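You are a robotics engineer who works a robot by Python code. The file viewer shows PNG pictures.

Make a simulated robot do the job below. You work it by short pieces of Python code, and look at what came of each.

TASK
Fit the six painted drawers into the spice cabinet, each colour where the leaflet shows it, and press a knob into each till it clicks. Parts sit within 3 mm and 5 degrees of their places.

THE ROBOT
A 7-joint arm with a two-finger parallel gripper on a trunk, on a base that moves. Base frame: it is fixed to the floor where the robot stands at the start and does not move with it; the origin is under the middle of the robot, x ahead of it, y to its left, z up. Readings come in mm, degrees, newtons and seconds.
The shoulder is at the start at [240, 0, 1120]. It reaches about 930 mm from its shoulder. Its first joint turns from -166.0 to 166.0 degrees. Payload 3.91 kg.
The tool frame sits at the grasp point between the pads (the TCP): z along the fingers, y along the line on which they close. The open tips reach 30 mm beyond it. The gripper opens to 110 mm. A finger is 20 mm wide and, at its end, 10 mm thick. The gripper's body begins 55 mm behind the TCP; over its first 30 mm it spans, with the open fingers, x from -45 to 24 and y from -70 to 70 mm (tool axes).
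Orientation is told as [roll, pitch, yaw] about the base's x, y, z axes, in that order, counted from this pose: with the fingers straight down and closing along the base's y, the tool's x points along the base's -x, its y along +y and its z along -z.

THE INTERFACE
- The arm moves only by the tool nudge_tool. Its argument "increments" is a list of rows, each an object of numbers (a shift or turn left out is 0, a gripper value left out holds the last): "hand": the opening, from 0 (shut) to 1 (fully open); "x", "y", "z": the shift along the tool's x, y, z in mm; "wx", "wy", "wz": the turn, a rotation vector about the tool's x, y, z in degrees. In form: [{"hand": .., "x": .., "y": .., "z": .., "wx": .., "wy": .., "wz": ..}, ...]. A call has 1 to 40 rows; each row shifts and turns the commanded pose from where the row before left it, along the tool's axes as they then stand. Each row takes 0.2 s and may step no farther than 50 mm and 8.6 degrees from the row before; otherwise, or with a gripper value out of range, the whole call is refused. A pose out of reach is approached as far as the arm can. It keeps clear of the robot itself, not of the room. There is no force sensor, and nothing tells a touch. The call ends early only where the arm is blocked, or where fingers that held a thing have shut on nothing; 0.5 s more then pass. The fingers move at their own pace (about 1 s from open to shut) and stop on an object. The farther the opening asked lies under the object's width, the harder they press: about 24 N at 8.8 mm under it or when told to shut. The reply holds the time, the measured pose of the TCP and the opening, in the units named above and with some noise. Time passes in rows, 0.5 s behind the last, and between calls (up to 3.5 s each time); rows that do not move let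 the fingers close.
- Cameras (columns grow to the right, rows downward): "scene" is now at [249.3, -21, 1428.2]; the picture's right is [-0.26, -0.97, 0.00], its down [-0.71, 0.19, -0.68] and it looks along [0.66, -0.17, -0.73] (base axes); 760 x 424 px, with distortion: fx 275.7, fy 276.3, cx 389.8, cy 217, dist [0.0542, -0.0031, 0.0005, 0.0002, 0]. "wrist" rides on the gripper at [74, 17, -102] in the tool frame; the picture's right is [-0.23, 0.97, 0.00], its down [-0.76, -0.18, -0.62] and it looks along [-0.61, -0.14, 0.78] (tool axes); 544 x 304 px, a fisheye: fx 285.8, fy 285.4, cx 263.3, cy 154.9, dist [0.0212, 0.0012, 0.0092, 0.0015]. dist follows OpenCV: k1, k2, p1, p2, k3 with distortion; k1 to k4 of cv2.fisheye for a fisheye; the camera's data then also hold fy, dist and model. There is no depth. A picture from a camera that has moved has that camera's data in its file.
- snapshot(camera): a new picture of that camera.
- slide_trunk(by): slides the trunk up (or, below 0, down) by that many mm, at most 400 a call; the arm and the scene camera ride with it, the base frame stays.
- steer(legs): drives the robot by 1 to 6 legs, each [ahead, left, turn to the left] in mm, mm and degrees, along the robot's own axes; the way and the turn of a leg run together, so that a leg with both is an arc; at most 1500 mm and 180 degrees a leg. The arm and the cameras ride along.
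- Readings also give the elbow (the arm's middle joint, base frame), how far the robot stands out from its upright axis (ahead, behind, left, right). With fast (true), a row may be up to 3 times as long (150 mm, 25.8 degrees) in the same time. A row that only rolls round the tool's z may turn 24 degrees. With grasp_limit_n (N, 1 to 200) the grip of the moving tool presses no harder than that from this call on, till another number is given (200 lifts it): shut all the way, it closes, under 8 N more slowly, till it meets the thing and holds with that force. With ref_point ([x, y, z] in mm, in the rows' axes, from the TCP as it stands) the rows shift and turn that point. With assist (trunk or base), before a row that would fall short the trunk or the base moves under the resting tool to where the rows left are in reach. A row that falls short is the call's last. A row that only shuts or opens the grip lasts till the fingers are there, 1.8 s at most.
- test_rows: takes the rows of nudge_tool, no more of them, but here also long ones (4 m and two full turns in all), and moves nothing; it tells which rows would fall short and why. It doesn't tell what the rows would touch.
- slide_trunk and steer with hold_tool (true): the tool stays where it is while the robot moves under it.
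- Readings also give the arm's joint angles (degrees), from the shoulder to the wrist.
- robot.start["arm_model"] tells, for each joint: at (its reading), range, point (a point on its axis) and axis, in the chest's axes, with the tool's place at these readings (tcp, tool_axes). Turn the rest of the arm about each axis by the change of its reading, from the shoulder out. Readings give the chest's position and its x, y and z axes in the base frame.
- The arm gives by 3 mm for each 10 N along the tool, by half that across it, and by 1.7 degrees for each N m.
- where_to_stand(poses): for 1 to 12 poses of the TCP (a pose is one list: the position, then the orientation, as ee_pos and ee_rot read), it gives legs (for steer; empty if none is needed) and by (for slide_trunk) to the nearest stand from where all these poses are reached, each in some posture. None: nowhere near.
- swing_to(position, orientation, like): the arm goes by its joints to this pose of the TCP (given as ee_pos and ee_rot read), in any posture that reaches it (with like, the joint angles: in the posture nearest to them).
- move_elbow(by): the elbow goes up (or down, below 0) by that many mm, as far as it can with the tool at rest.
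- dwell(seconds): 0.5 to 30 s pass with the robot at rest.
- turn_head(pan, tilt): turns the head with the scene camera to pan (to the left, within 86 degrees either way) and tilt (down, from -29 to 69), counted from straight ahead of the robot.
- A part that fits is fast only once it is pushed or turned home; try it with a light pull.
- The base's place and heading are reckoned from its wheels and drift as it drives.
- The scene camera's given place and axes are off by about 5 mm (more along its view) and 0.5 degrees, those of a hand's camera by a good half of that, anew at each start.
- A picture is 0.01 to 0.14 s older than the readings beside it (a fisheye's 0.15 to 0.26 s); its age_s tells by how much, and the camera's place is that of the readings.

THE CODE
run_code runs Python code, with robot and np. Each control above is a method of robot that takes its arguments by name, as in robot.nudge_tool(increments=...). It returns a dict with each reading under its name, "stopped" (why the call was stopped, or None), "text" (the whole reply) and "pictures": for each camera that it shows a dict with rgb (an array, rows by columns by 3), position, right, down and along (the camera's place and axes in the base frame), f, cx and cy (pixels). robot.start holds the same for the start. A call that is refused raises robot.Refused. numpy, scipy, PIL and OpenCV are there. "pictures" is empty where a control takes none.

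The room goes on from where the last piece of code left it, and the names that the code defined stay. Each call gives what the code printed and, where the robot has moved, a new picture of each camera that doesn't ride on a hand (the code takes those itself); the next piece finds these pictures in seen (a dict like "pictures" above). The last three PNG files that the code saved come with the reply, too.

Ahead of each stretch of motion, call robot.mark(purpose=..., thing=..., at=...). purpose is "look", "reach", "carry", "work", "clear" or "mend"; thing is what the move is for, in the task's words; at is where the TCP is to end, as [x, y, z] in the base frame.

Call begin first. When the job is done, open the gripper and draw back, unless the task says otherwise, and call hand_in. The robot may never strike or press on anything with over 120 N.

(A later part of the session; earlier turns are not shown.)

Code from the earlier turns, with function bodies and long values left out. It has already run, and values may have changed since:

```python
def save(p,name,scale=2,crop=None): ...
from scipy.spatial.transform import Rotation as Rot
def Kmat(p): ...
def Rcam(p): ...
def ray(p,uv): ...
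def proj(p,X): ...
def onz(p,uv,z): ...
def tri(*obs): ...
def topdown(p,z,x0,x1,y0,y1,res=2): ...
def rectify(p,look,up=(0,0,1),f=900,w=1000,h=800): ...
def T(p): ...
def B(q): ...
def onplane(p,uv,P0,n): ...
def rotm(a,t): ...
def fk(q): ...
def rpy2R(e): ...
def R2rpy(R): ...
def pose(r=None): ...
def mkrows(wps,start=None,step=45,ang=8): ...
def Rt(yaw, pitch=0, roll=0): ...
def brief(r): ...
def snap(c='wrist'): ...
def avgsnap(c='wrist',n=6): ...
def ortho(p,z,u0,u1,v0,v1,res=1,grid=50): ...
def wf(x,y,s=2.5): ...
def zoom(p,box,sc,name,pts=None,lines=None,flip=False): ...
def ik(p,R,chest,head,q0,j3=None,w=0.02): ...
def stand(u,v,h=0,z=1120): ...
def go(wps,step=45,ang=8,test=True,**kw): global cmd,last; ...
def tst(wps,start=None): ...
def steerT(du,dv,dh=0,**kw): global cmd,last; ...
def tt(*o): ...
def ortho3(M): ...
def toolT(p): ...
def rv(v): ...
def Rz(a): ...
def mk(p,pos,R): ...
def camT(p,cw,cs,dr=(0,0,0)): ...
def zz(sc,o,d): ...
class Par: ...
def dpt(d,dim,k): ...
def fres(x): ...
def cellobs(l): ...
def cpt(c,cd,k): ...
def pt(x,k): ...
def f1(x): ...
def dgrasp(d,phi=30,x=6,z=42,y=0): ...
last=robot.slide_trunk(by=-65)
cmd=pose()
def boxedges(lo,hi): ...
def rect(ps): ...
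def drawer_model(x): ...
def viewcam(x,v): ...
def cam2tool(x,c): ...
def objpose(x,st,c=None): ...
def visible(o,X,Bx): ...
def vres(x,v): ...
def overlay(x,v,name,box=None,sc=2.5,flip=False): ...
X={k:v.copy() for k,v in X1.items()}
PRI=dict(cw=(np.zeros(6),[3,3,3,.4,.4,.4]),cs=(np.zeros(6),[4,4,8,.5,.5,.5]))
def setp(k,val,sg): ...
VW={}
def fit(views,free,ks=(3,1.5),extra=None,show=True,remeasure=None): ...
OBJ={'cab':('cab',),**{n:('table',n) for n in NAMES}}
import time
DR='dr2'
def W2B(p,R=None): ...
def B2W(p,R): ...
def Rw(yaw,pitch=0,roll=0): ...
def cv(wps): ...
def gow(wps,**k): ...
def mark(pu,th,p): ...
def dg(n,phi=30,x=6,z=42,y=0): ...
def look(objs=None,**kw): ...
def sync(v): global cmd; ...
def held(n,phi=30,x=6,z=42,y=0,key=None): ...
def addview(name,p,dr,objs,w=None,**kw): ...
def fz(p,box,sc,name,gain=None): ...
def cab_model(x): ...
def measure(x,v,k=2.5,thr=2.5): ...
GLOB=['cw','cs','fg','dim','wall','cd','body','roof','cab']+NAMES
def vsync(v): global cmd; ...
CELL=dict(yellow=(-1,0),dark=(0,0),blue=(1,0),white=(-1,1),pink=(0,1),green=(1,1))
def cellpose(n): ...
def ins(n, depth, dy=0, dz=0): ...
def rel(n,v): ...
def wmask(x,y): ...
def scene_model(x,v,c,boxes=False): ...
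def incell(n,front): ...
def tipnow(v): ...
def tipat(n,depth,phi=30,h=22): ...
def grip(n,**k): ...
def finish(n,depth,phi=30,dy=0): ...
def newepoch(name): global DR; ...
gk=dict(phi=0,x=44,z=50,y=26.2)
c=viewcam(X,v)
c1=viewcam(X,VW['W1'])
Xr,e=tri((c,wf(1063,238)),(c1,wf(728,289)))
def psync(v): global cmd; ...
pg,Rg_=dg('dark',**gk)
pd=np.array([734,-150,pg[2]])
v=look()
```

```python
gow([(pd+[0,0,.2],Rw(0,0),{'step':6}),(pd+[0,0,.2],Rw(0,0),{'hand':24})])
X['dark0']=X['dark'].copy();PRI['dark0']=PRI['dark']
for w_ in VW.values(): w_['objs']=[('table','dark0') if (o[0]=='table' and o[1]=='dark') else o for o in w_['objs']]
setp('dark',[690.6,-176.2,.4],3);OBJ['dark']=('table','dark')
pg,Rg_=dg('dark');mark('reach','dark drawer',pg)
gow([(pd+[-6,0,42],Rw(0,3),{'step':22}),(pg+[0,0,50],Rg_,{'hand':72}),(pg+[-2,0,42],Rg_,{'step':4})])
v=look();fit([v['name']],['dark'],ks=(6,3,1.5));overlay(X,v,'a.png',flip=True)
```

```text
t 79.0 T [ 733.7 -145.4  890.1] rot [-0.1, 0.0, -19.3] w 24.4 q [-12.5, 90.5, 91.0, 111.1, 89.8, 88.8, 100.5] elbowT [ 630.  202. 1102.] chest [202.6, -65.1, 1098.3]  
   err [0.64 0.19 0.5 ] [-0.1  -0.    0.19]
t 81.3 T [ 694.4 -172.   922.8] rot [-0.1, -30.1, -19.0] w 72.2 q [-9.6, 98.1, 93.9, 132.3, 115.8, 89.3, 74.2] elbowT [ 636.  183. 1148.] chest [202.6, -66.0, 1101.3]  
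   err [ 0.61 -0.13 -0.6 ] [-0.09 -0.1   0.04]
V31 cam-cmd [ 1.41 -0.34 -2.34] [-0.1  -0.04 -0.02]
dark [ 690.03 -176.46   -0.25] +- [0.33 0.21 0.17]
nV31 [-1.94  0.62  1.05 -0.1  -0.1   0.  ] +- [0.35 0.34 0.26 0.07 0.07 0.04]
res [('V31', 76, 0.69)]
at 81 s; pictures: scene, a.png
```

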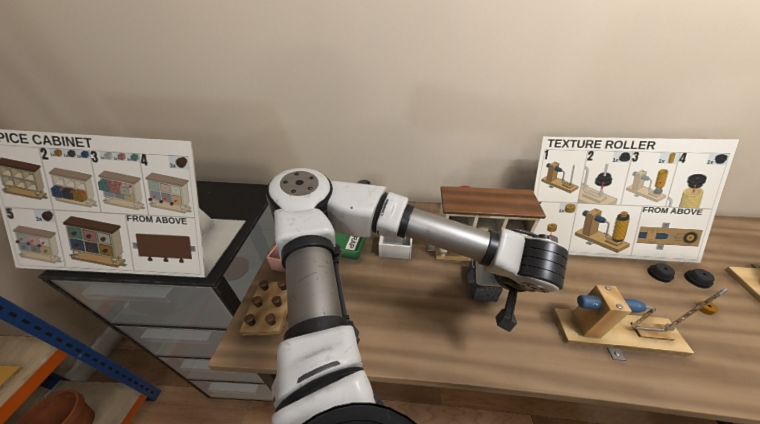

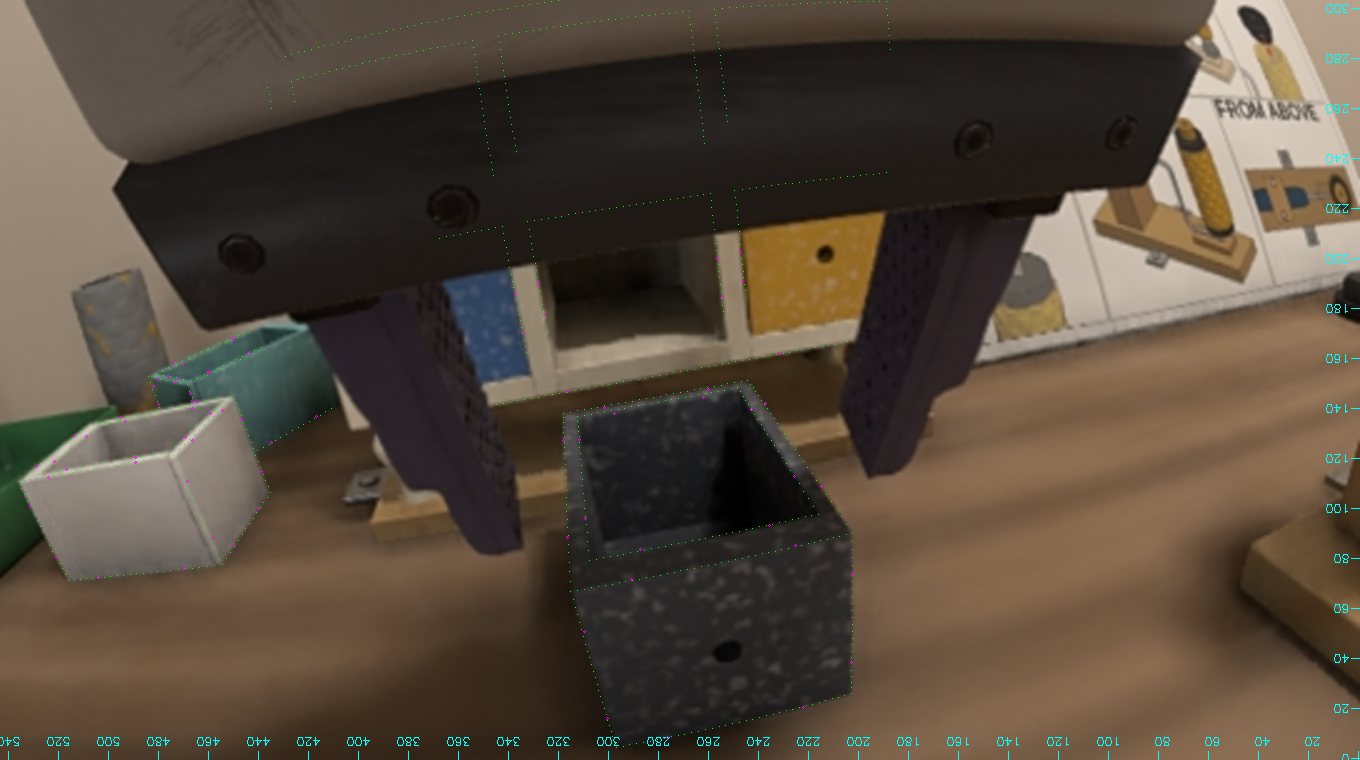

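```python
def held(n,phi=30,x=6,z=42,y=0,key=None):
    key=key or 'h'+n
    R=Rw(0,phi);setp(key,[0]*6,[2,.5,2,.25,.7,.25]);OBJ[n]=('hand',key,R.T@-np.array([x,y,z]),R.T)
psync(v)
pg,Rg_=grip('dark');assert 53<last['grip_width']<59
p1,R1=ins('dark',-6)
mark('carry','dark drawer',ins('dark',52)[0])
gow([(pg+[3,0,40],R1,{'step':20}),(p1+[-7,0,0],R1,{'step':12}),(p1,R1,{'step':4})])
v=look();fit([v['name']],['hdark'],ks=(6,3,2,1.5));overlay(X,v,'b.png',(130,40,440,230),4.8,flip=True);rel('dark',v)
```

```text
vis-cmd [-0.48  0.02 -1.11] [-0.15 -0.13 -0.13]
t 83.6 T [ 697.2 -172.   880.9] rot [0.0, -30.1, -19.6] w 56.1 q [-8.5, 95.6, 100.1, 131.5, 121.8, 86.8, 72.8] elbowT [ 640.  178. 1129.] chest [202.6, -66.0, 1101.3]  
   err [ 1.94  0.23 -0.5 ] [ 0.   -0.1   0.15]
t 85.5 T [ 716.3 -171.8  935.1] rot [-0.1, -30.2, -19.2] w 56.1 q [-10.3, 99.0, 92.4, 129.2, 114.2, 88.1, 78.0] elbowT [ 635.  188. 1153.] chest [202.6, -66.0, 1101.1]  
   err [0.9  0.03 0.35] [-0.08 -0.2   0.1 ]
V32 cam-cmd [ 1.46  0.32 -0.64] [-0.18 -0.1   0.14]
hdark [-0.44 -0.03  1.32  0.11  0.16  0.17] +- [0.24 0.13 0.13 0.17 0.1  0.15]
nV32 [-1.57 -0.5  -0.3   0.07 -0.01  0.05] +- [0.33 0.27 0.27 0.07 0.07 0.03]
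res [('V32', 82, 0.61)]
dark rear centre in cell [-6.53  0.11  0.03] angles [-0.01  0.13  0.28]
at 85 s; pictures: scene, b.png
```

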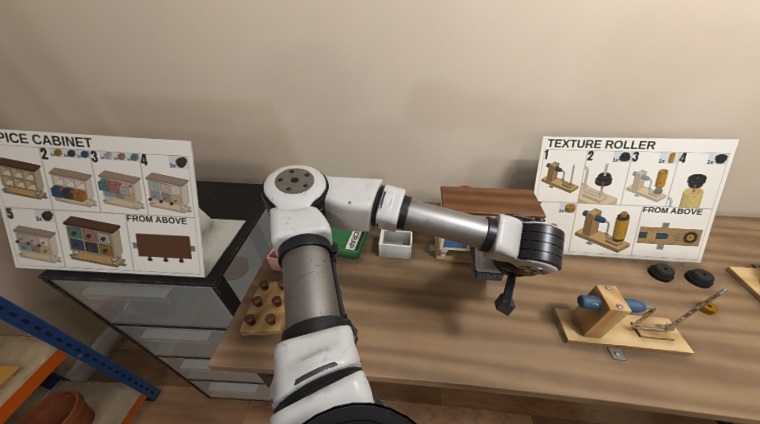

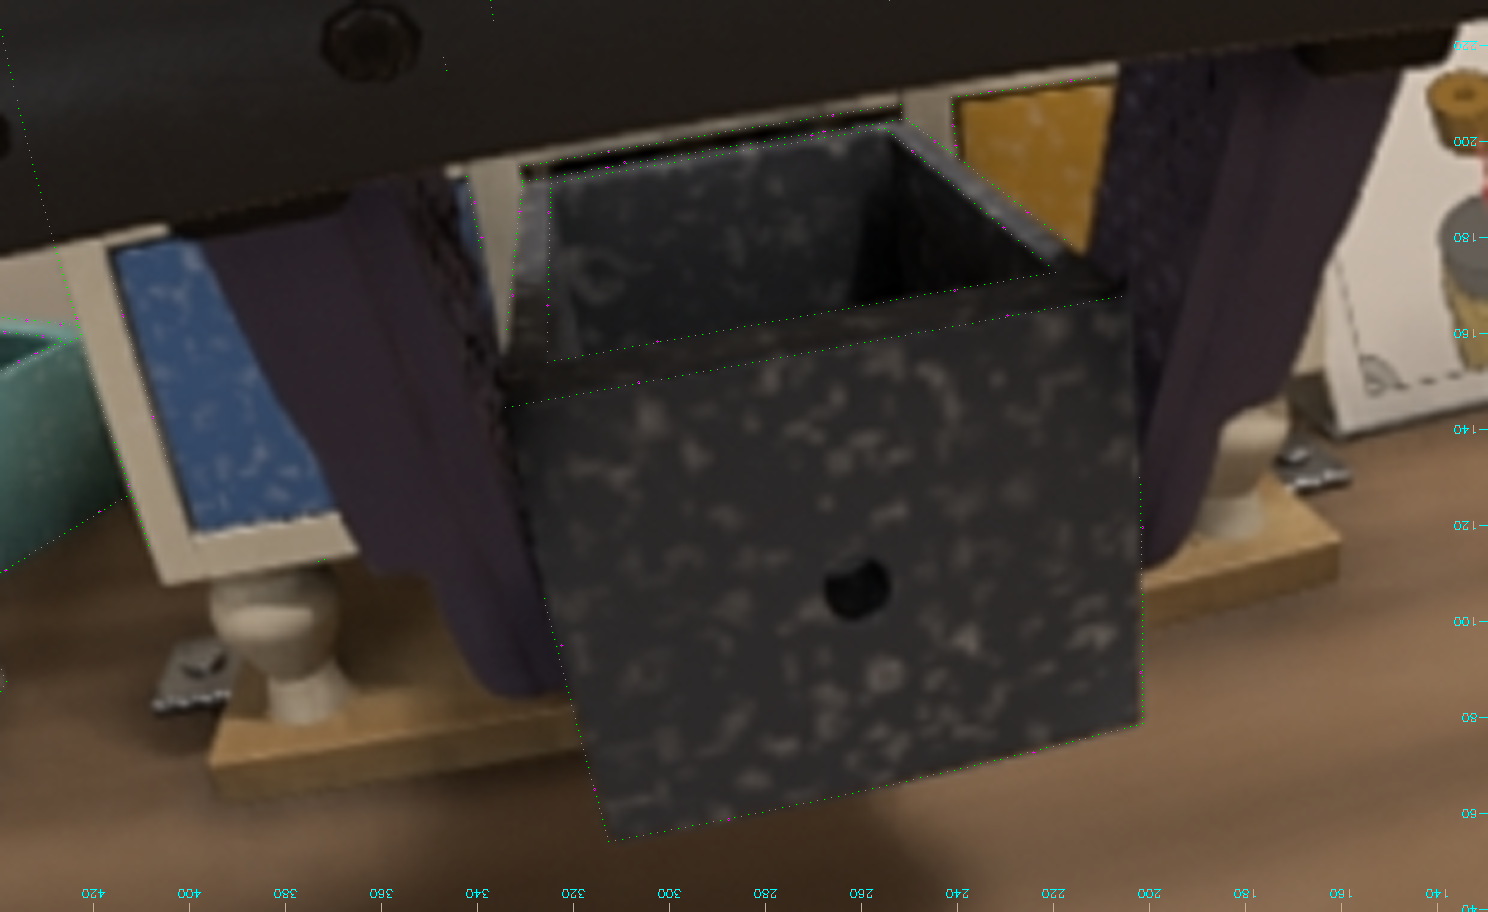

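```python
def rel(n,v):
    t,R=cellpose(n);td,Rd=objpose(X,OBJ[n],viewcam(X,v));L,W,H=X['dim'][:3]
    e=R.T@(td+Rd@[L,0,H/2]-t)-[0,0,(X['cd'][3]-X['cd'][2])/2]
    print(n,'rear centre in cell',e,'angles',np.degrees(Rot.from_matrix(R.T@Rd).as_rotvec()));return e
def enter(n,v):
    vsync(v)
    gow([(*ins(n,-2),{'step':3}),(*ins(n,7),{'step':3})])
    v=look();fit([v['name']],[],ks=(4,2,1.5));overlay(X,v,'c.png',flip=True);e=rel(n,v)
    assert e[0]>5,'not in'
def finish(n,depth,phi=30,dy=0):
    p1,R1=ins(n,depth,dz=-.5,dy=dy);fr=depth-X['dim'][0]
    gow([(p1,R1,{'step':10})])
    p2,R2=tipat(n,fr-6,phi)
    mark('work',n+' drawer',tipat(n,0,phi)[0])
    gow([(p1,R1,{'hand':68}),(p2,R2,{'step':20}),(p2,R2,{'hand':26})])
    setp('c0'+n,[fr,0,0,0,0,0],[4,.7,.4,.3,.7,.7]);OBJ[n]=('cell','c0'+n,*CELL[n])
    v=look();fit([v['name']],['c0'+n],ks=(5,2,1.5));overlay(X,v,'a.png',flip=True)
    assert abs(X['c0'+n][0]-fr)<4
    vsync(v)
    gow([(*tipat(n,-6,phi),{'step':12}),(*tipat(n,3.5,phi),{'step':3.2})])
    del OBJ[n]
    v=look(['cab']);fit([v['name']],[],ks=(6,3,1.5));tipnow(v);del VW[v['name']];fz(v['p'],(190,70,340,200),6,'b.png',(0,190))
enter('dark',v);finish('dark',50)
```

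```text
vis-cmd [-0.17 -0.18 -1.09] [-0.12 -0.04  0.12]
t 87.0 T [ 730.4 -170.7  935.3] rot [-0.1, -30.5, -19.5] w 56.1 q [-10.5, 99.0, 92.9, 127.4, 114.9, 86.7, 80.1] elbowT [ 633.  186. 1157.] chest [202.7, -66.0, 1101.1]  
   err [1.62 0.96 1.86] [ 0.02 -0.34 -0.04]
V33 cam-cmd [1.44 0.6  0.35] [ 0.05 -0.35 -0.21]
nV33 [-3.08 -1.06 -0.22  0.04  0.06  0.01] +- [0.29 0.25 0.25 0.06 0.07 0.03]
res [('V33', 82, 0.54)]
dark rear centre in cell [ 5.44 -0.5   0.5 ] angles [ 0.09 -0.32 -0.16]
t 88.4 T [ 774.1 -171.   933.2] rot [0.0, -30.5, -19.6] w 56.1 q [-10.1, 98.8, 93.7, 120.2, 114.9, 83.5, 86.0] elbowT [ 637.  187. 1155.] chest [202.7, -65.9, 1101.1]  
   err [2.32 0.3  0.26] [ 0.11 -0.34 -0.09]
t 90.8 T [ 739.3 -170.8  934.9] rot [0.0, -30.2, -19.5] w 25.5 q [-10.4, 98.6, 92.7, 126.0, 114.7, 86.6, 81.4] elbowT [ 635.  189. 1155.] chest [202.8, -66.0, 1102.1]  
   err [3.47 0.89 0.11] [ 0.   -0.2  -0.15]
V34 cam-cmd [ 0.85 -0.12 -0.05] [-0.05 -0.24 -0.26]
c0dark [-33.88  -0.57   0.41   0.03  -0.34  -0.14] +- [0.58 0.26 0.21 0.26 0.45 0.58]
nV34 [-0.09 -0.28 -0.39  0.07  0.05  0.03] +- [0.17 0.25 0.22 0.06 0.05 0.02]
res [('V34', 72, 0.49)]
vis-cmd [ 0.73 -0.26 -0.56] [ 0.   -0.19 -0.21]
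t 92.4 T [ 778.2 -169.8  936.2] rot [0.1, -29.6, -19.2] w 25.5 q [-9.9, 98.5, 93.2, 118.8, 113.8, 83.7, 87.3] elbowT [ 638.  185. 1153.] chest [201.3, -66.2, 1102.8]  
   err [-2.8   1.49  1.41] [0.08 0.4  0.2 ]
V35 cam-cmd [-3.32  0.78  0.1 ] [0.05 0.36 0.02]
nV35 [-0.42 -0.32 -0.3  -0.   -0.15  0.01] +- [0.2  0.35 0.3  0.12 0.1  0.05]
res [('V35', 16, 0.18)]
tip [-1.57  0.11 21.77] rot [ 0.01  0.39 -0.13]
at 92 s; pictures: scene, c.png, a.png, b.png
```

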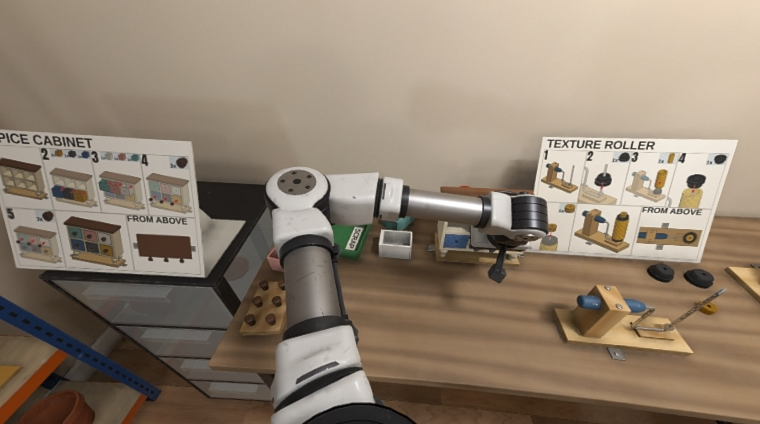

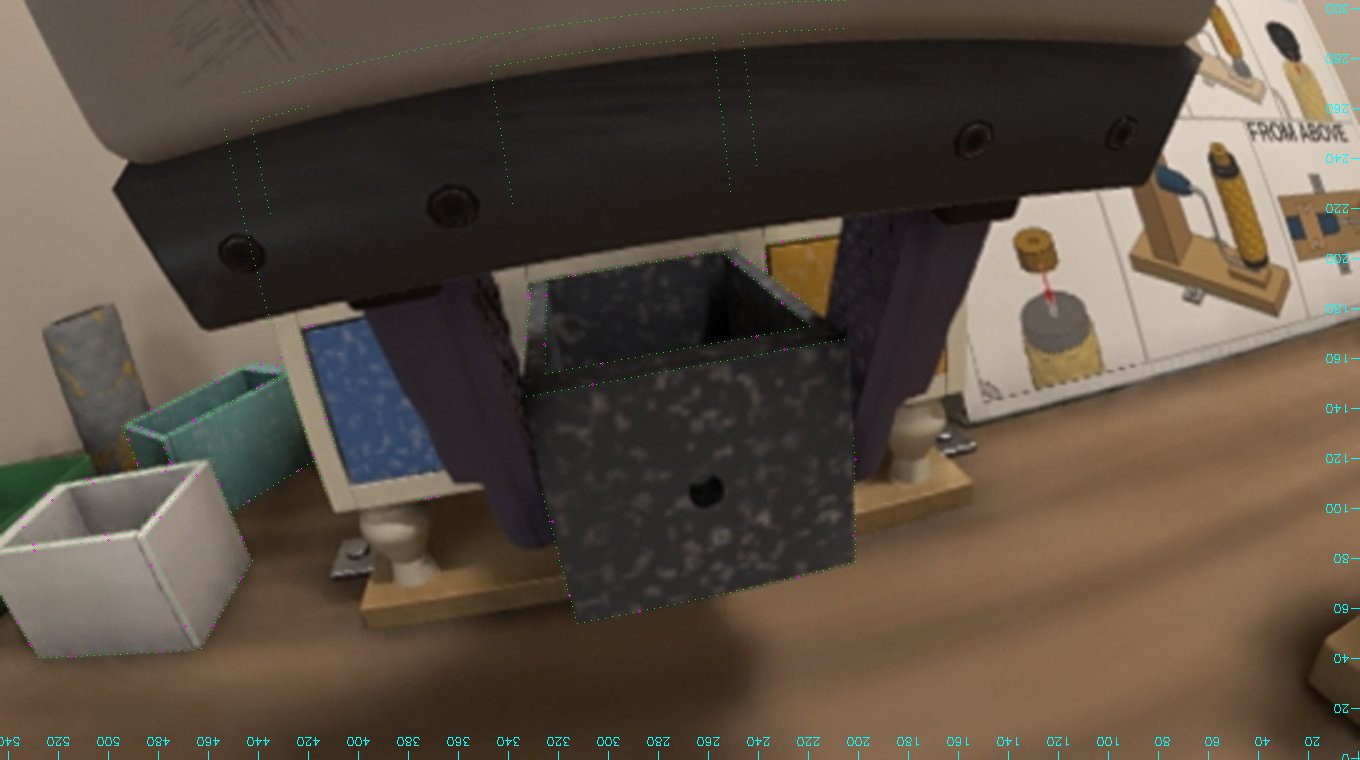

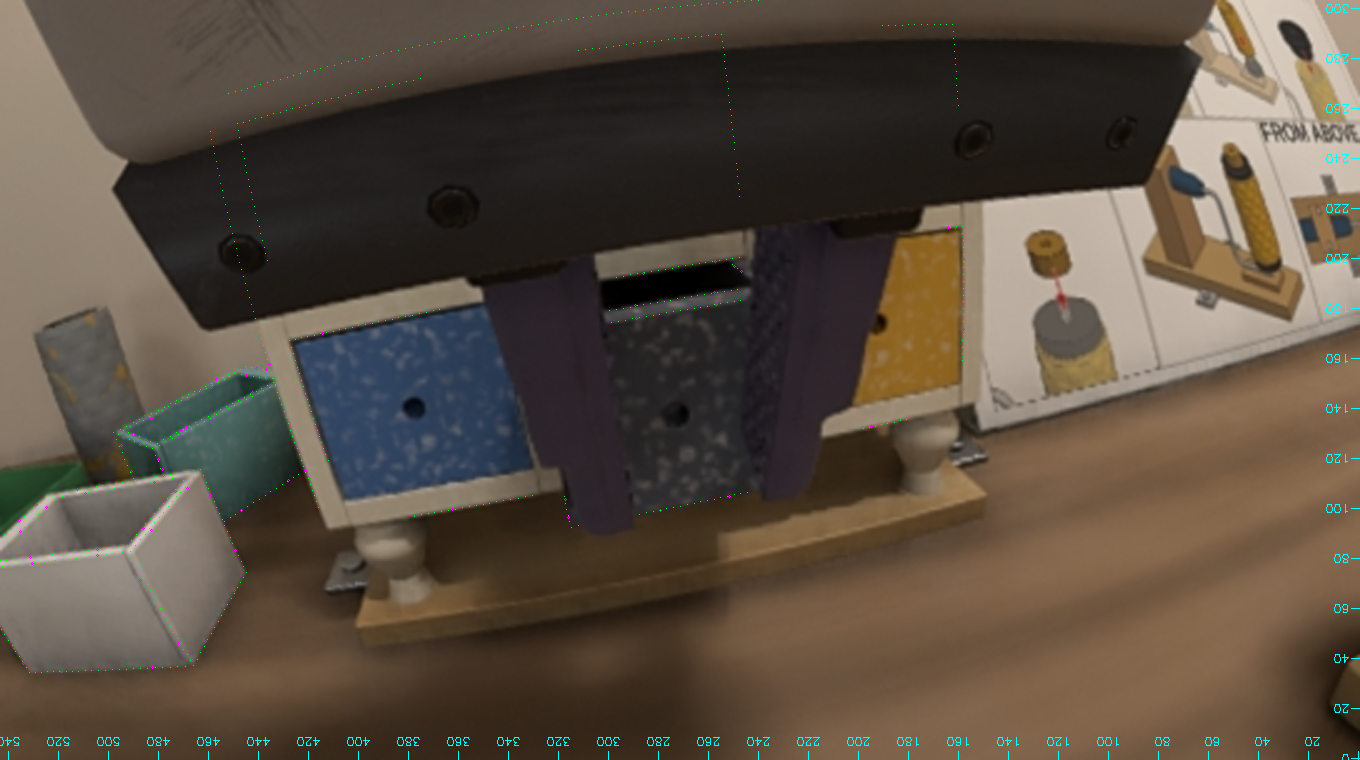

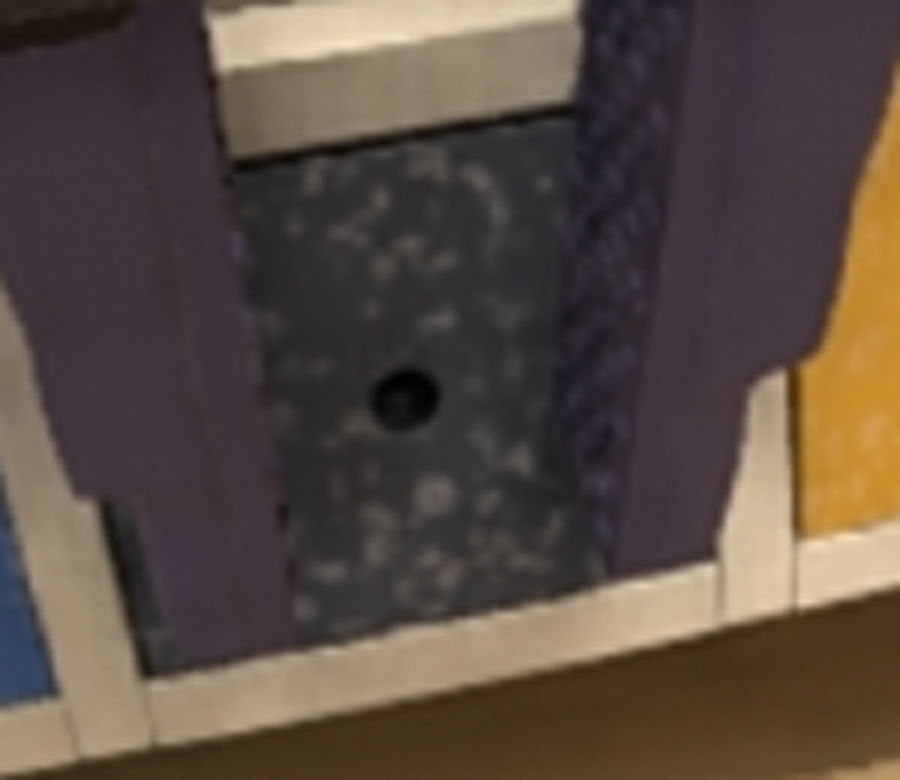

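```python
pg,Rg_=dg('white');pre=dg('white',x=0,z=92)[0]
wp=[([750,-175,942],Rw(4,28),{'step':18}),([725,-70,995],Rw(90,8),{'hand':72}),([770,45,1000],Rw(180,8)),(pre+[0,3,12],Rg_),(pre,Rg_,{'step':7})]
print(len(mkrows(cv(wp),start=cmd,ang=8.5)))
mark('reach','white drawer',pg)
gow(wp,ang=8.5)
v=look();overlay(X,v,'a.png',flip=True);fit([v['name']],[],ks=(8,4,2,1.5));overlay(X,v,'b.png',flip=True)
```

```text
37
t 100.1 T [828.6  90.9 933.8] rot [0.0, -29.7, -110.6] w 72.0 q [-43.0, 99.2, 97.1, 93.7, 53.6, 69.3, -112.2] elbowT [ 501.  337. 1152.] chest [203.0, -66.3, 1099.7]  
   err [1.02 1.59 2.4 ] [ 0.3  -0.    0.27]
V36 cam-cmd [-0.37  0.14  1.79] [0.24 0.08 0.16]
nV36 [ 1.08  2.24  3.87 -0.2   0.01 -0.02] +- [0.26 0.18 0.24 0.08 0.07 0.04]
res [('V36', 48, 0.62)]
at 100 s; pictures: scene, a.png, b.png
```

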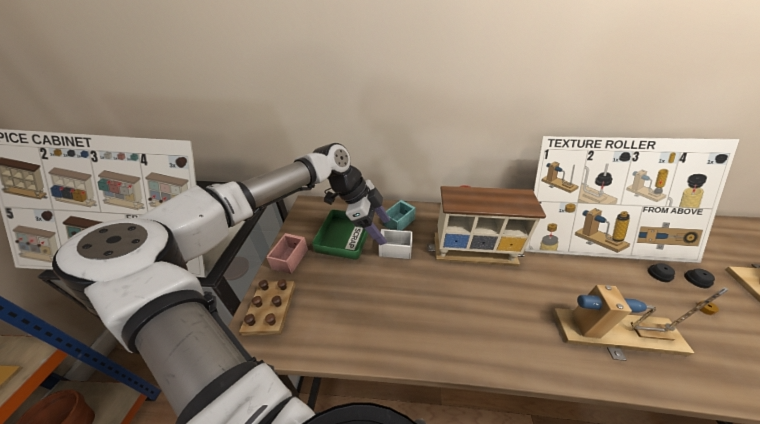

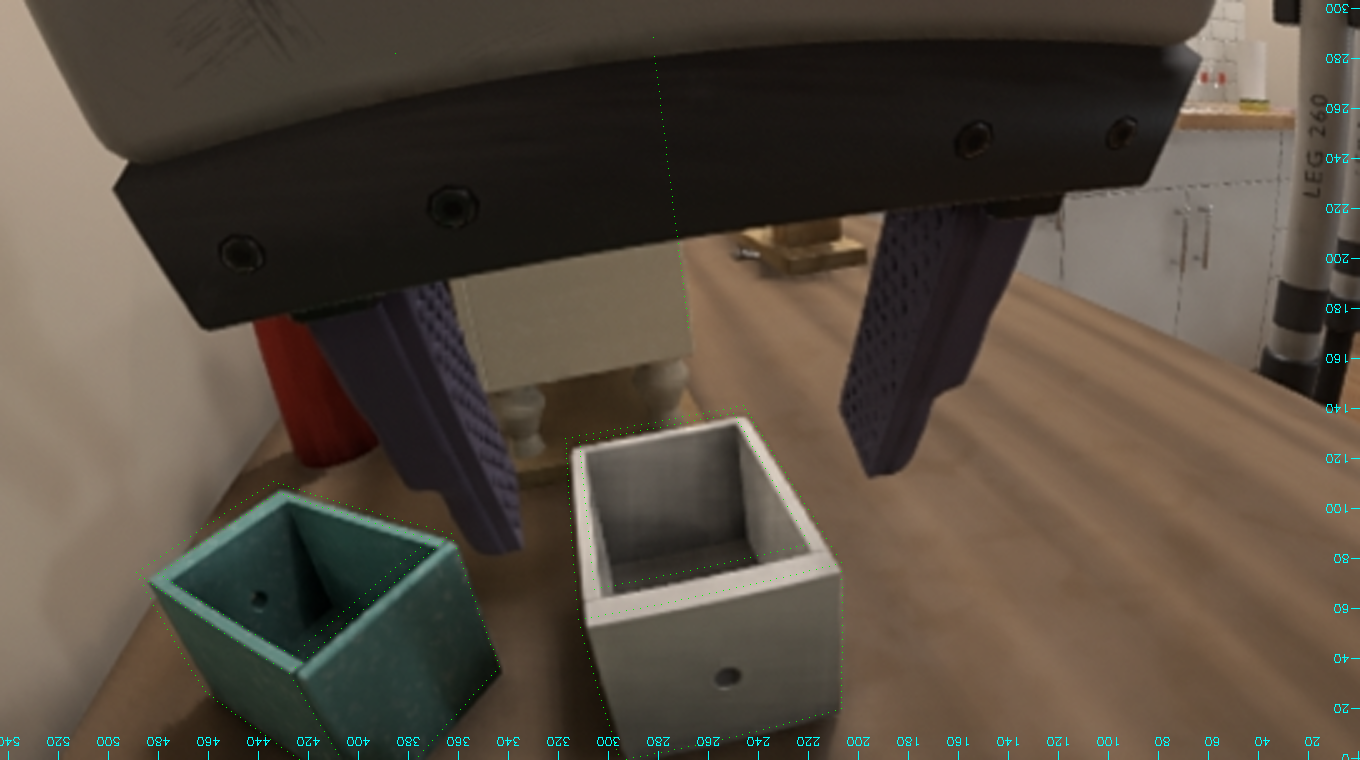

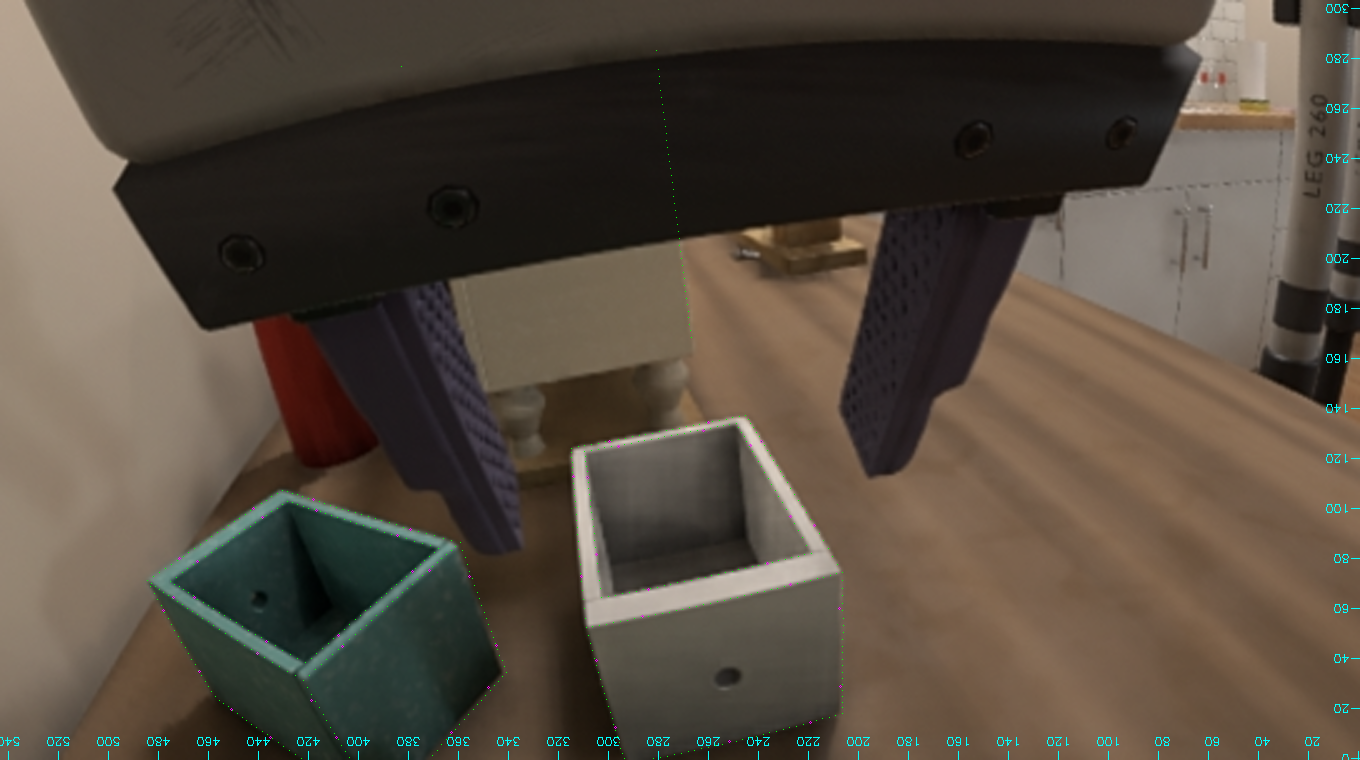

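```python
def allfree():
    ks=list(GLOB)
    for w_ in VW.values():
        for k in [w_['dr']]+[o[1] for o in w_['objs'] if len(o)>1]:
            if k and k not in ks: ks.append(k)
    return ks
t0=time.time();fit(list(VW),allfree(),ks=(2,),extra=fres,remeasure=[v['name']],show=['cw','cs','fg','dim','cd','cab','dr2','dr3','white','green','pink']+['n'+n for n in VW]);print(time.time()-t0)
overlay(X,v,'b.png',(190,0,500,150),4.8,flip=True)
```

```text
cw [ 0.95 -3.14  1.95 -0.02 -0.03 -0.03] +- [0.31 0.2  0.64 0.04 0.04 0.06]
cs [ -0.46   0.81 -10.14  -0.16   0.15  -0.39] +- [1.44 1.19 1.24 0.11 0.13 0.12]
fg [ 9.11 29.01  1.37] +- [0.13 0.73 0.37]
dim [ 85.61  56.6   48.15 839.72] +- [0.11 0.07 0.07 0.59]
cd [58.01 66.    8.16 58.08] +- [0.09 0.09 0.13 0.09]
cab [ 801.97 -175.99    0.23  892.48] +- [0.7  0.65 0.12 0.6 ]
white [829.68  84.09 -91.29] +- [0.71 0.67 0.12]
pink [816.31 311.38 168.56] +- [0.94 0.79 0.22]
green [974.53  12.72 143.6 ] +- [0.74 0.76 0.12]
dr2 [-0.98 -4.45 -0.25] +- [0.85 0.72 0.1 ]
dr3 [ 0.01 -4.65 -0.38] +- [0.84 0.77 0.11]
nW1 [ 0.29  0.72  0.22 -0.07  0.12 -0.02] +- [0.69 0.71 0.54 0.08 0.09 0.09]
nW2 [ 0.67 -0.65  0.94 -0.13 -0.25  0.13] +- [0.72 0.78 0.59 0.1  0.11 0.1 ]
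nW3 [-0.71 -0.03 -1.05  0.13  0.18  0.03] +- [0.69 0.67 0.59 0.1  0.09 0.1 ]
nS5 [-0.31 -0.13  0.1  -0.04  0.   -0.1 ] +- [0.89 0.93 0.87 0.11 0.12 0.12]
nS6 [ 0.04  0.01 -0.06 -0.01 -0.02  0.  ] +- [0.99 0.99 0.83 0.11 0.14 0.13]
nS9 [0.12 0.13 0.03 0.03 0.04 0.05] +- [0.88 0.92 0.82 0.11 0.12 0.11]
nW7 [0.3  0.49 0.03 0.01 0.05 0.09] +- [0.57 0.6  0.53 0.07 0.07 0.06]
nV11 [ 0.84 -0.37  1.85  0.28  0.44 -0.28] +- [0.5  0.51 0.36 0.06 0.06 0.06]
nV13 [-1.61  0.37 -0.81  0.02 -0.09  0.13] +- [0.39 0.5  0.51 0.09 0.07 0.04]
nV14 [ 0.71  0.45 -0.34  0.03 -0.23 -0.01] +- [0.48 0.41 0.38 0.09 0.08 0.05]
nV15 [ 1.09  0.17 -0.36 -0.06  0.01  0.17] +- [0.5  0.52 0.49 0.12 0.13 0.07]
nV16 [-0.26 -0.57  0.06 -0.02  0.    0.04] +- [0.5  0.51 0.46 0.12 0.13 0.07]
nV17 [-0.25  0.23 -1.56  0.08 -0.08 -0.08] +- [0.45 0.43 0.38 0.12 0.12 0.06]
nV18 [-0.15  1.   -0.4   0.05  0.06 -0.02] +- [0.48 0.49 0.41 0.12 0.12 0.06]
nV19 [ 0.38 -0.24 -1.17  0.05 -0.08 -0.05] +- [0.42 0.41 0.4  0.12 0.11 0.08]
nV20 [-1.61 -2.21  0.5  -0.   -0.16 -0.11] +- [0.56 0.58 0.41 0.1  0.08 0.06]
nV21 [ 0.69  0.83  0.32 -0.07  0.01  0.04] +- [0.35 0.44 0.39 0.08 0.08 0.05]
nV22 [-0.15  0.45 -0.32 -0.03  0.12  0.08] +- [0.35 0.43 0.38 0.08 0.08 0.05]
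nV23 [-0.3   0.21 -0.01 -0.08  0.04  0.14] +- [0.34 0.43 0.33 0.08 0.08 0.04]
nV24 [ 0.21 -1.   -1.12 -0.07 -0.07  0.07] +- [0.33 0.46 0.3  0.07 0.08 0.04]
nV28 [ 1.66 -0.17 -1.18  0.2   0.07 -0.02] +- [0.45 0.5  0.34 0.07 0.08 0.07]
nV29 [-0.5  -0.36  0.11 -0.05 -0.06 -0.12] +- [0.53 0.54 0.35 0.13 0.11 0.1 ]
nV30 [ 0.03  0.93  0.48  0.06  0.   -0.02] +- [0.56 0.59 0.58 0.12 0.11 0.1 ]
nV31 [-0.92  0.42  0.82 -0.18 -0.1  -0.04] +- [0.5  0.5  0.34 0.08 0.09 0.05]
nV32 [-0.53 -0.62 -0.26  0.06 -0.04  0.01] +- [0.49 0.46 0.35 0.07 0.08 0.05]
nV33 [-2.01 -1.2  -0.17  0.03  0.04 -0.03] +- [0.48 0.45 0.33 0.07 0.08 0.05]
nV34 [ 1.14 -0.49 -0.37  0.06  0.06 -0.03] +- [0.44 0.45 0.31 0.07 0.08 0.05]
nV36 [ 1.16  1.48  3.81 -0.15  0.1  -0.02] +- [0.59 0.57 0.34 0.08 0.09 0.06]
res [('W1', 118, 0.37), ('W2', 54, 0.39), ('W3', 58, 0.44), ('S5', 110, 0.4), ('S6', 196, 0.42), ('S9', 178, 0.34), ('W7', 160, 0.49), ('V11', 68, 0.52), ('V13', 82, 0.34), ('V14', 82, 0.58), ('V15', 44, 0.42), ('V16', 38, 0.32), ('V17', 38, 0.31), ('V18', 30, 0.24), ('V19', 20, 0.3), ('V20', 44, 0.43), ('V21', 72, 0.87), ('V22', 74, 0.76), ('V23', 76, 0.57), ('V24', 78, 0.63), ('V28', 86, 0.48), ('V29', 36, 0.39), ('V30', 48, 0.61), ('V31', 76, 0.75), ('V32', 82, 0.6), ('V33', 82, 0.56), ('V34', 72, 0.48), ('V36', 48, 0.52)]
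0.925586462020874
at 100 s; pictures: b.png
```

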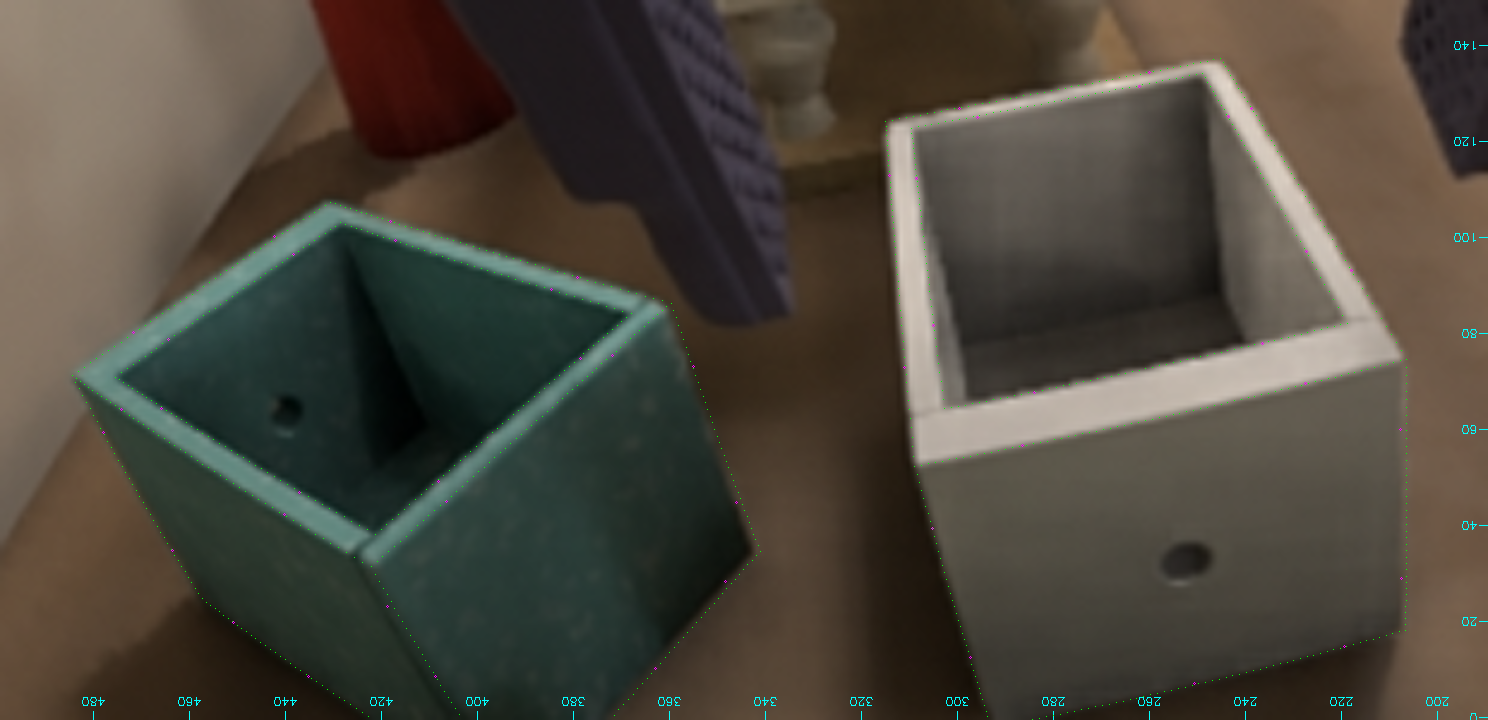

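```python
last=robot.dwell(seconds=.5);brief(last)
v=look();fit([v['name']],[],ks=(8,4,2,1.5))
t,R=cam2tool(X,viewcam(X,v));print(t-B2W(*cmd)[0]);t,R=cam2tool(X,viewcam(X,VW['V36']));print(t-B2W(*cmd)[0])
```

```text
t 100.6 T [828.5  90.9 934. ] rot [0.1, -29.8, -110.8] w 72.0 q [-43.0, 99.2, 97.0, 93.7, 53.6, 69.3, -112.2] elbowT [ 501.  337. 1152.] chest [202.9, -66.3, 1099.7]  
V37 cam-cmd [-0.51  0.14  1.94] [0.25 0.01 0.11]
nV37 [ 1.56  0.34 -0.25 -0.09 -0.02 -0.  ] +- [0.24 0.17 0.23 0.07 0.07 0.04]
res [('V37', 48, 0.43)]
[0.96 0.42 1.85]
[0.93 1.46 5.93]
at 101 s; pictures: scene
```

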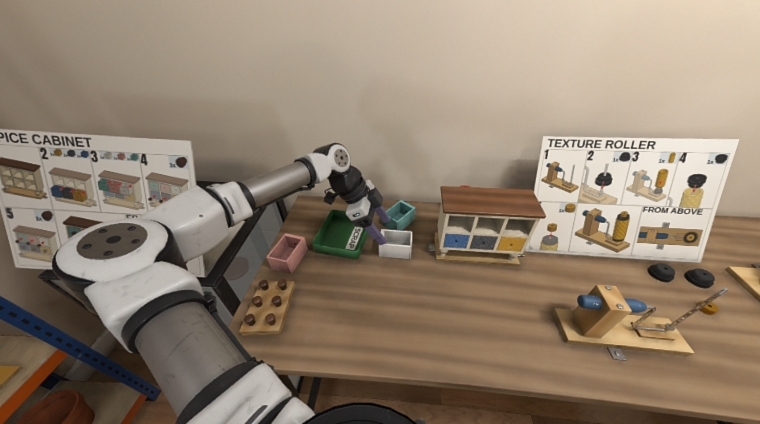

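```python
del VW['V36']
for n_ in ('V11','V13','V20','V14','V21','W2'): PRI['n'+n_]=(np.zeros(6),[2.5]*3+[.4]*3)
fit(list(VW),allfree(),ks=(0,),extra=fres,show=['cw','fg','dim','cd','cab','dr2','dr3'])
psync(v)
pg,Rg_=grip('white');assert 53<last['grip_width']<59
p1,R1=ins('white',-7)
mark('carry','white drawer',ins('white',52)[0])
gow([(pg+[0,0,30],Rg_,{'step':15}),(pg+[-20,5,75],Rw(262,30)),([715,60,985],Rw(180,30)),([660,-80,995],Rw(90,30)),([690,-230,995],Rw(6,30))],ang=8.5)
gow([(p1+[-6,0,0],R1,{'step':12}),(p1,R1,{'step':3}),(p1,R1)])
v=look();fit([v['name']],['hwhite'],ks=(6,3,2,1.5));overlay(X,v,'b.png',(170,40,480,230),4.8,flip=True);rel('white',v)
```

```text
cw [ 0.84 -3.23  2.59 -0.04 -0.06 -0.06] +- [0.32 0.22 0.67 0.05 0.05 0.07]
fg [ 9.1  29.29  1.19] +- [0.13 0.73 0.37]
dim [ 85.49  56.52  48.07 839.92] +- [0.12 0.08 0.08 0.61]
cd [57.94 65.92  8.16 57.99] +- [0.09 0.1  0.13 0.1 ]
cab [ 802.13 -176.14    0.18  892.54] +- [0.75 0.71 0.13 0.62]
dr2 [-0.97 -4.65 -0.35] +- [0.89 0.78 0.11]
dr3 [-0.08 -5.04 -0.5 ] +- [0.88 0.81 0.12]
res [('W1', 118, 0.34), ('W2', 54, 0.36), ('W3', 58, 0.41), ('S5', 110, 0.39), ('S6', 196, 0.39), ('S9', 178, 0.36), ('W7', 160, 0.47), ('V11', 68, 0.49), ('V13', 82, 0.38), ('V14', 82, 0.55), ('V15', 44, 0.4), ('V16', 38, 0.31), ('V17', 38, 0.28), ('V18', 30, 0.26), ('V19', 20, 0.34), ('V20', 44, 0.44), ('V21', 72, 0.91), ('V22', 74, 0.76), ('V23', 76, 0.56), ('V24', 78, 0.58), ('V28', 86, 0.51), ('V29', 36, 0.4), ('V30', 48, 0.6), ('V31', 76, 0.76), ('V32', 82, 0.61), ('V33', 82, 0.55), ('V34', 72, 0.46), ('V37', 48, 0.39)]
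vis-cmd [0.86 0.64 2.31] [0.2  0.04 0.12]
t 103.1 T [828.6  82.3 880.5] rot [0.0, -29.7, -110.3] w 56.3 q [-42.0, 94.9, 100.7, 94.1, 58.0, 65.3, -112.4] elbowT [ 511.  340. 1126.] chest [202.9, -66.3, 1100.1]  
   err [ 0.91 -0.47 -1.42] [ 0.3  -0.    0.35]
t 110.5 T [ 690.2 -227.   995.1] rot [0.5, -29.8, -13.5] w 56.3 q [1.1, 108.9, 88.8, 123.4, 101.1, 91.9, 67.9] elbowT [ 641.  115. 1221.] chest [203.7, -65.1, 1103.0]  
   err [-0.27 -1.11  0.1 ] [0.41 0.25 0.05]
t 111.8 T [ 715.7 -239.9  991.2] rot [0.2, -30.0, -18.9] w 56.3 q [0.9, 108.0, 89.7, 119.8, 103.5, 88.1, 76.3] elbowT [ 644.  118. 1212.] chest [203.8, -65.1, 1103.0]  
   err [-0.77 -1.83 -2.21] [0.17 0.   0.32]
V38 cam-cmd [ 0.68 -0.76 -1.8 ] [ 0.19 -0.01  0.29]
hwhite [-1.04 -0.2   1.13 -0.03 -0.09 -0.09] +- [0.21 0.09 0.12 0.16 0.11 0.12]
nV38 [-0.78 -0.59  0.06  0.1  -0.06 -0.08] +- [0.38 0.24 0.29 0.08 0.06 0.05]
res [('V38', 66, 0.47)]
white rear centre in cell [-8.32 -1.35 -0.83] angles [0.08 0.02 0.19]
at 112 s; pictures: scene, b.png
```

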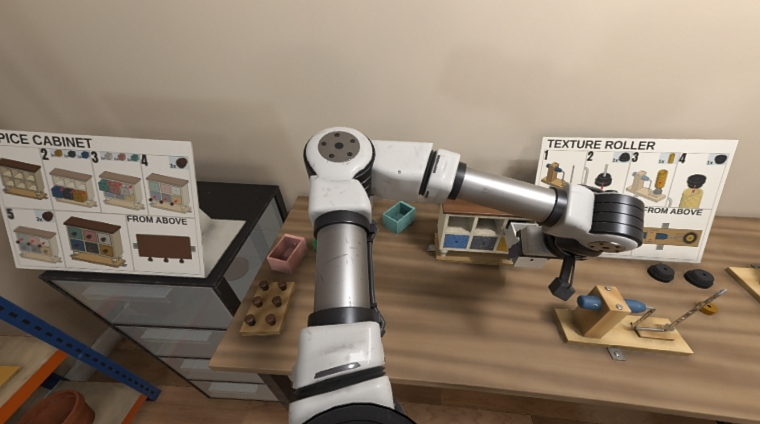

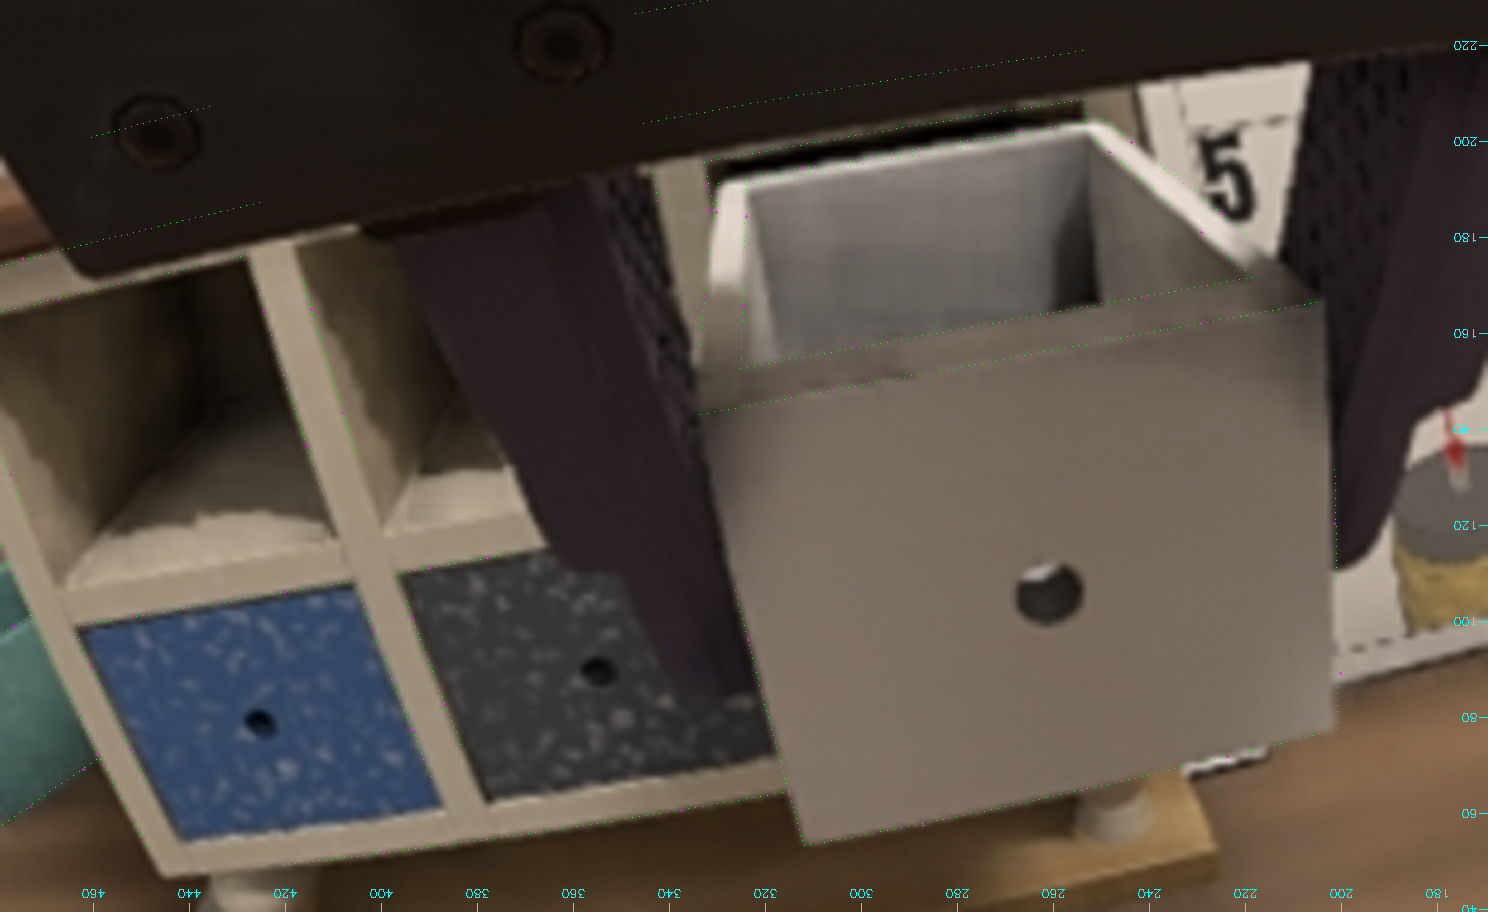

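```python
def enter(n,v):
    vsync(v)
    gow([(*ins(n,-3),{'step':3}),(*ins(n,7),{'step':3.4}),ins(n,7)])
    v=look();fit([v['name']],[],ks=(4,2,1.5));overlay(X,v,'c.png',flip=True);e=rel(n,v)
    assert e[0]>5,'not in'
enter('white',v);finish('white',50)
```

```text
vis-cmd [-0.21 -1.45 -1.95] [0.11 0.11 0.28]
t 113.2 T [ 732.5 -237.3  991.9] rot [0.2, -30.0, -18.9] w 56.3 q [0.4, 107.8, 90.1, 117.8, 103.8, 87.1, 78.6] elbowT [ 641.  120. 1211.] chest [203.7, -65.1, 1103.0]  
   err [ 0.97  0.36 -0.37] [ 0.14 -0.09  0.22]
V39 cam-cmd [ 2.31 -0.53 -0.87] [ 0.05 -0.08  0.2 ]
nV39 [-1.38  0.42  0.33  0.09  0.06 -0.03] +- [0.34 0.22 0.24 0.07 0.05 0.04]
res [('V39', 64, 0.44)]
white rear centre in cell [ 7.86  0.44 -0.72] angles [0.07 0.01 0.27]
t 114.6 T [ 774.4 -235.6  992.1] rot [0.1, -30.1, -19.3] w 56.3 q [0.2, 106.5, 90.9, 111.5, 105.0, 85.0, 85.3] elbowT [ 644.  122. 1202.] chest [202.6, -64.9, 1101.6]  
   err [-0.13  1.54  0.33] [ 0.06 -0.19 -0.23]
t 117.2 T [ 738.3 -235.7  994.3] rot [0.1, -30.2, -19.3] w 25.8 q [0.0, 107.6, 89.8, 117.1, 104.1, 86.8, 80.0] elbowT [ 641.  122. 1211.] chest [202.8, -65.0, 1101.5]  
   err [0.5  2.12 0.79] [ 0.09 -0.2  -0.13]
V40 cam-cmd [-0.28  0.97 -0.62] [ 0.06 -0.08 -0.09]
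c0white [-34.54  -0.     0.49  -0.02  -0.21   0.09] +- [0.5  0.7  0.24 0.26 0.51 0.62]
nV40 [ 1.45 -0.13  0.08 -0.01 -0.06 -0.08] +- [0.23 0.19 0.22 0.07 0.05 0.04]
res [('V40', 60, 0.44)]
vis-cmd [ 1.16  0.7  -0.54] [-0.04 -0.07 -0.12]
t 118.7 T [ 778.6 -235.7  995.6] rot [0.1, -29.7, -19.4] w 25.8 q [0.3, 106.9, 91.1, 110.4, 104.4, 84.4, 86.2] elbowT [ 645.  123. 1204.] chest [201.8, -66.2, 1101.9]  
   err [-4.19  1.53  2.09] [ 0.08  0.3  -0.23]
V41 cam-cmd [-3.57 -1.87  0.34] [-0.06  0.25 -0.32]
nV41 [-0.16  1.42 -0.73 -0.1   0.15  0.03] +- [0.23 0.23 0.21 0.09 0.07 0.05]
res [('V41', 40, 0.72)]
tip [ -1.28 -66.11  79.94] rot [ 0.01  0.13 -0.2 ]
at 119 s; pictures: scene, c.png, a.png, b.png
```

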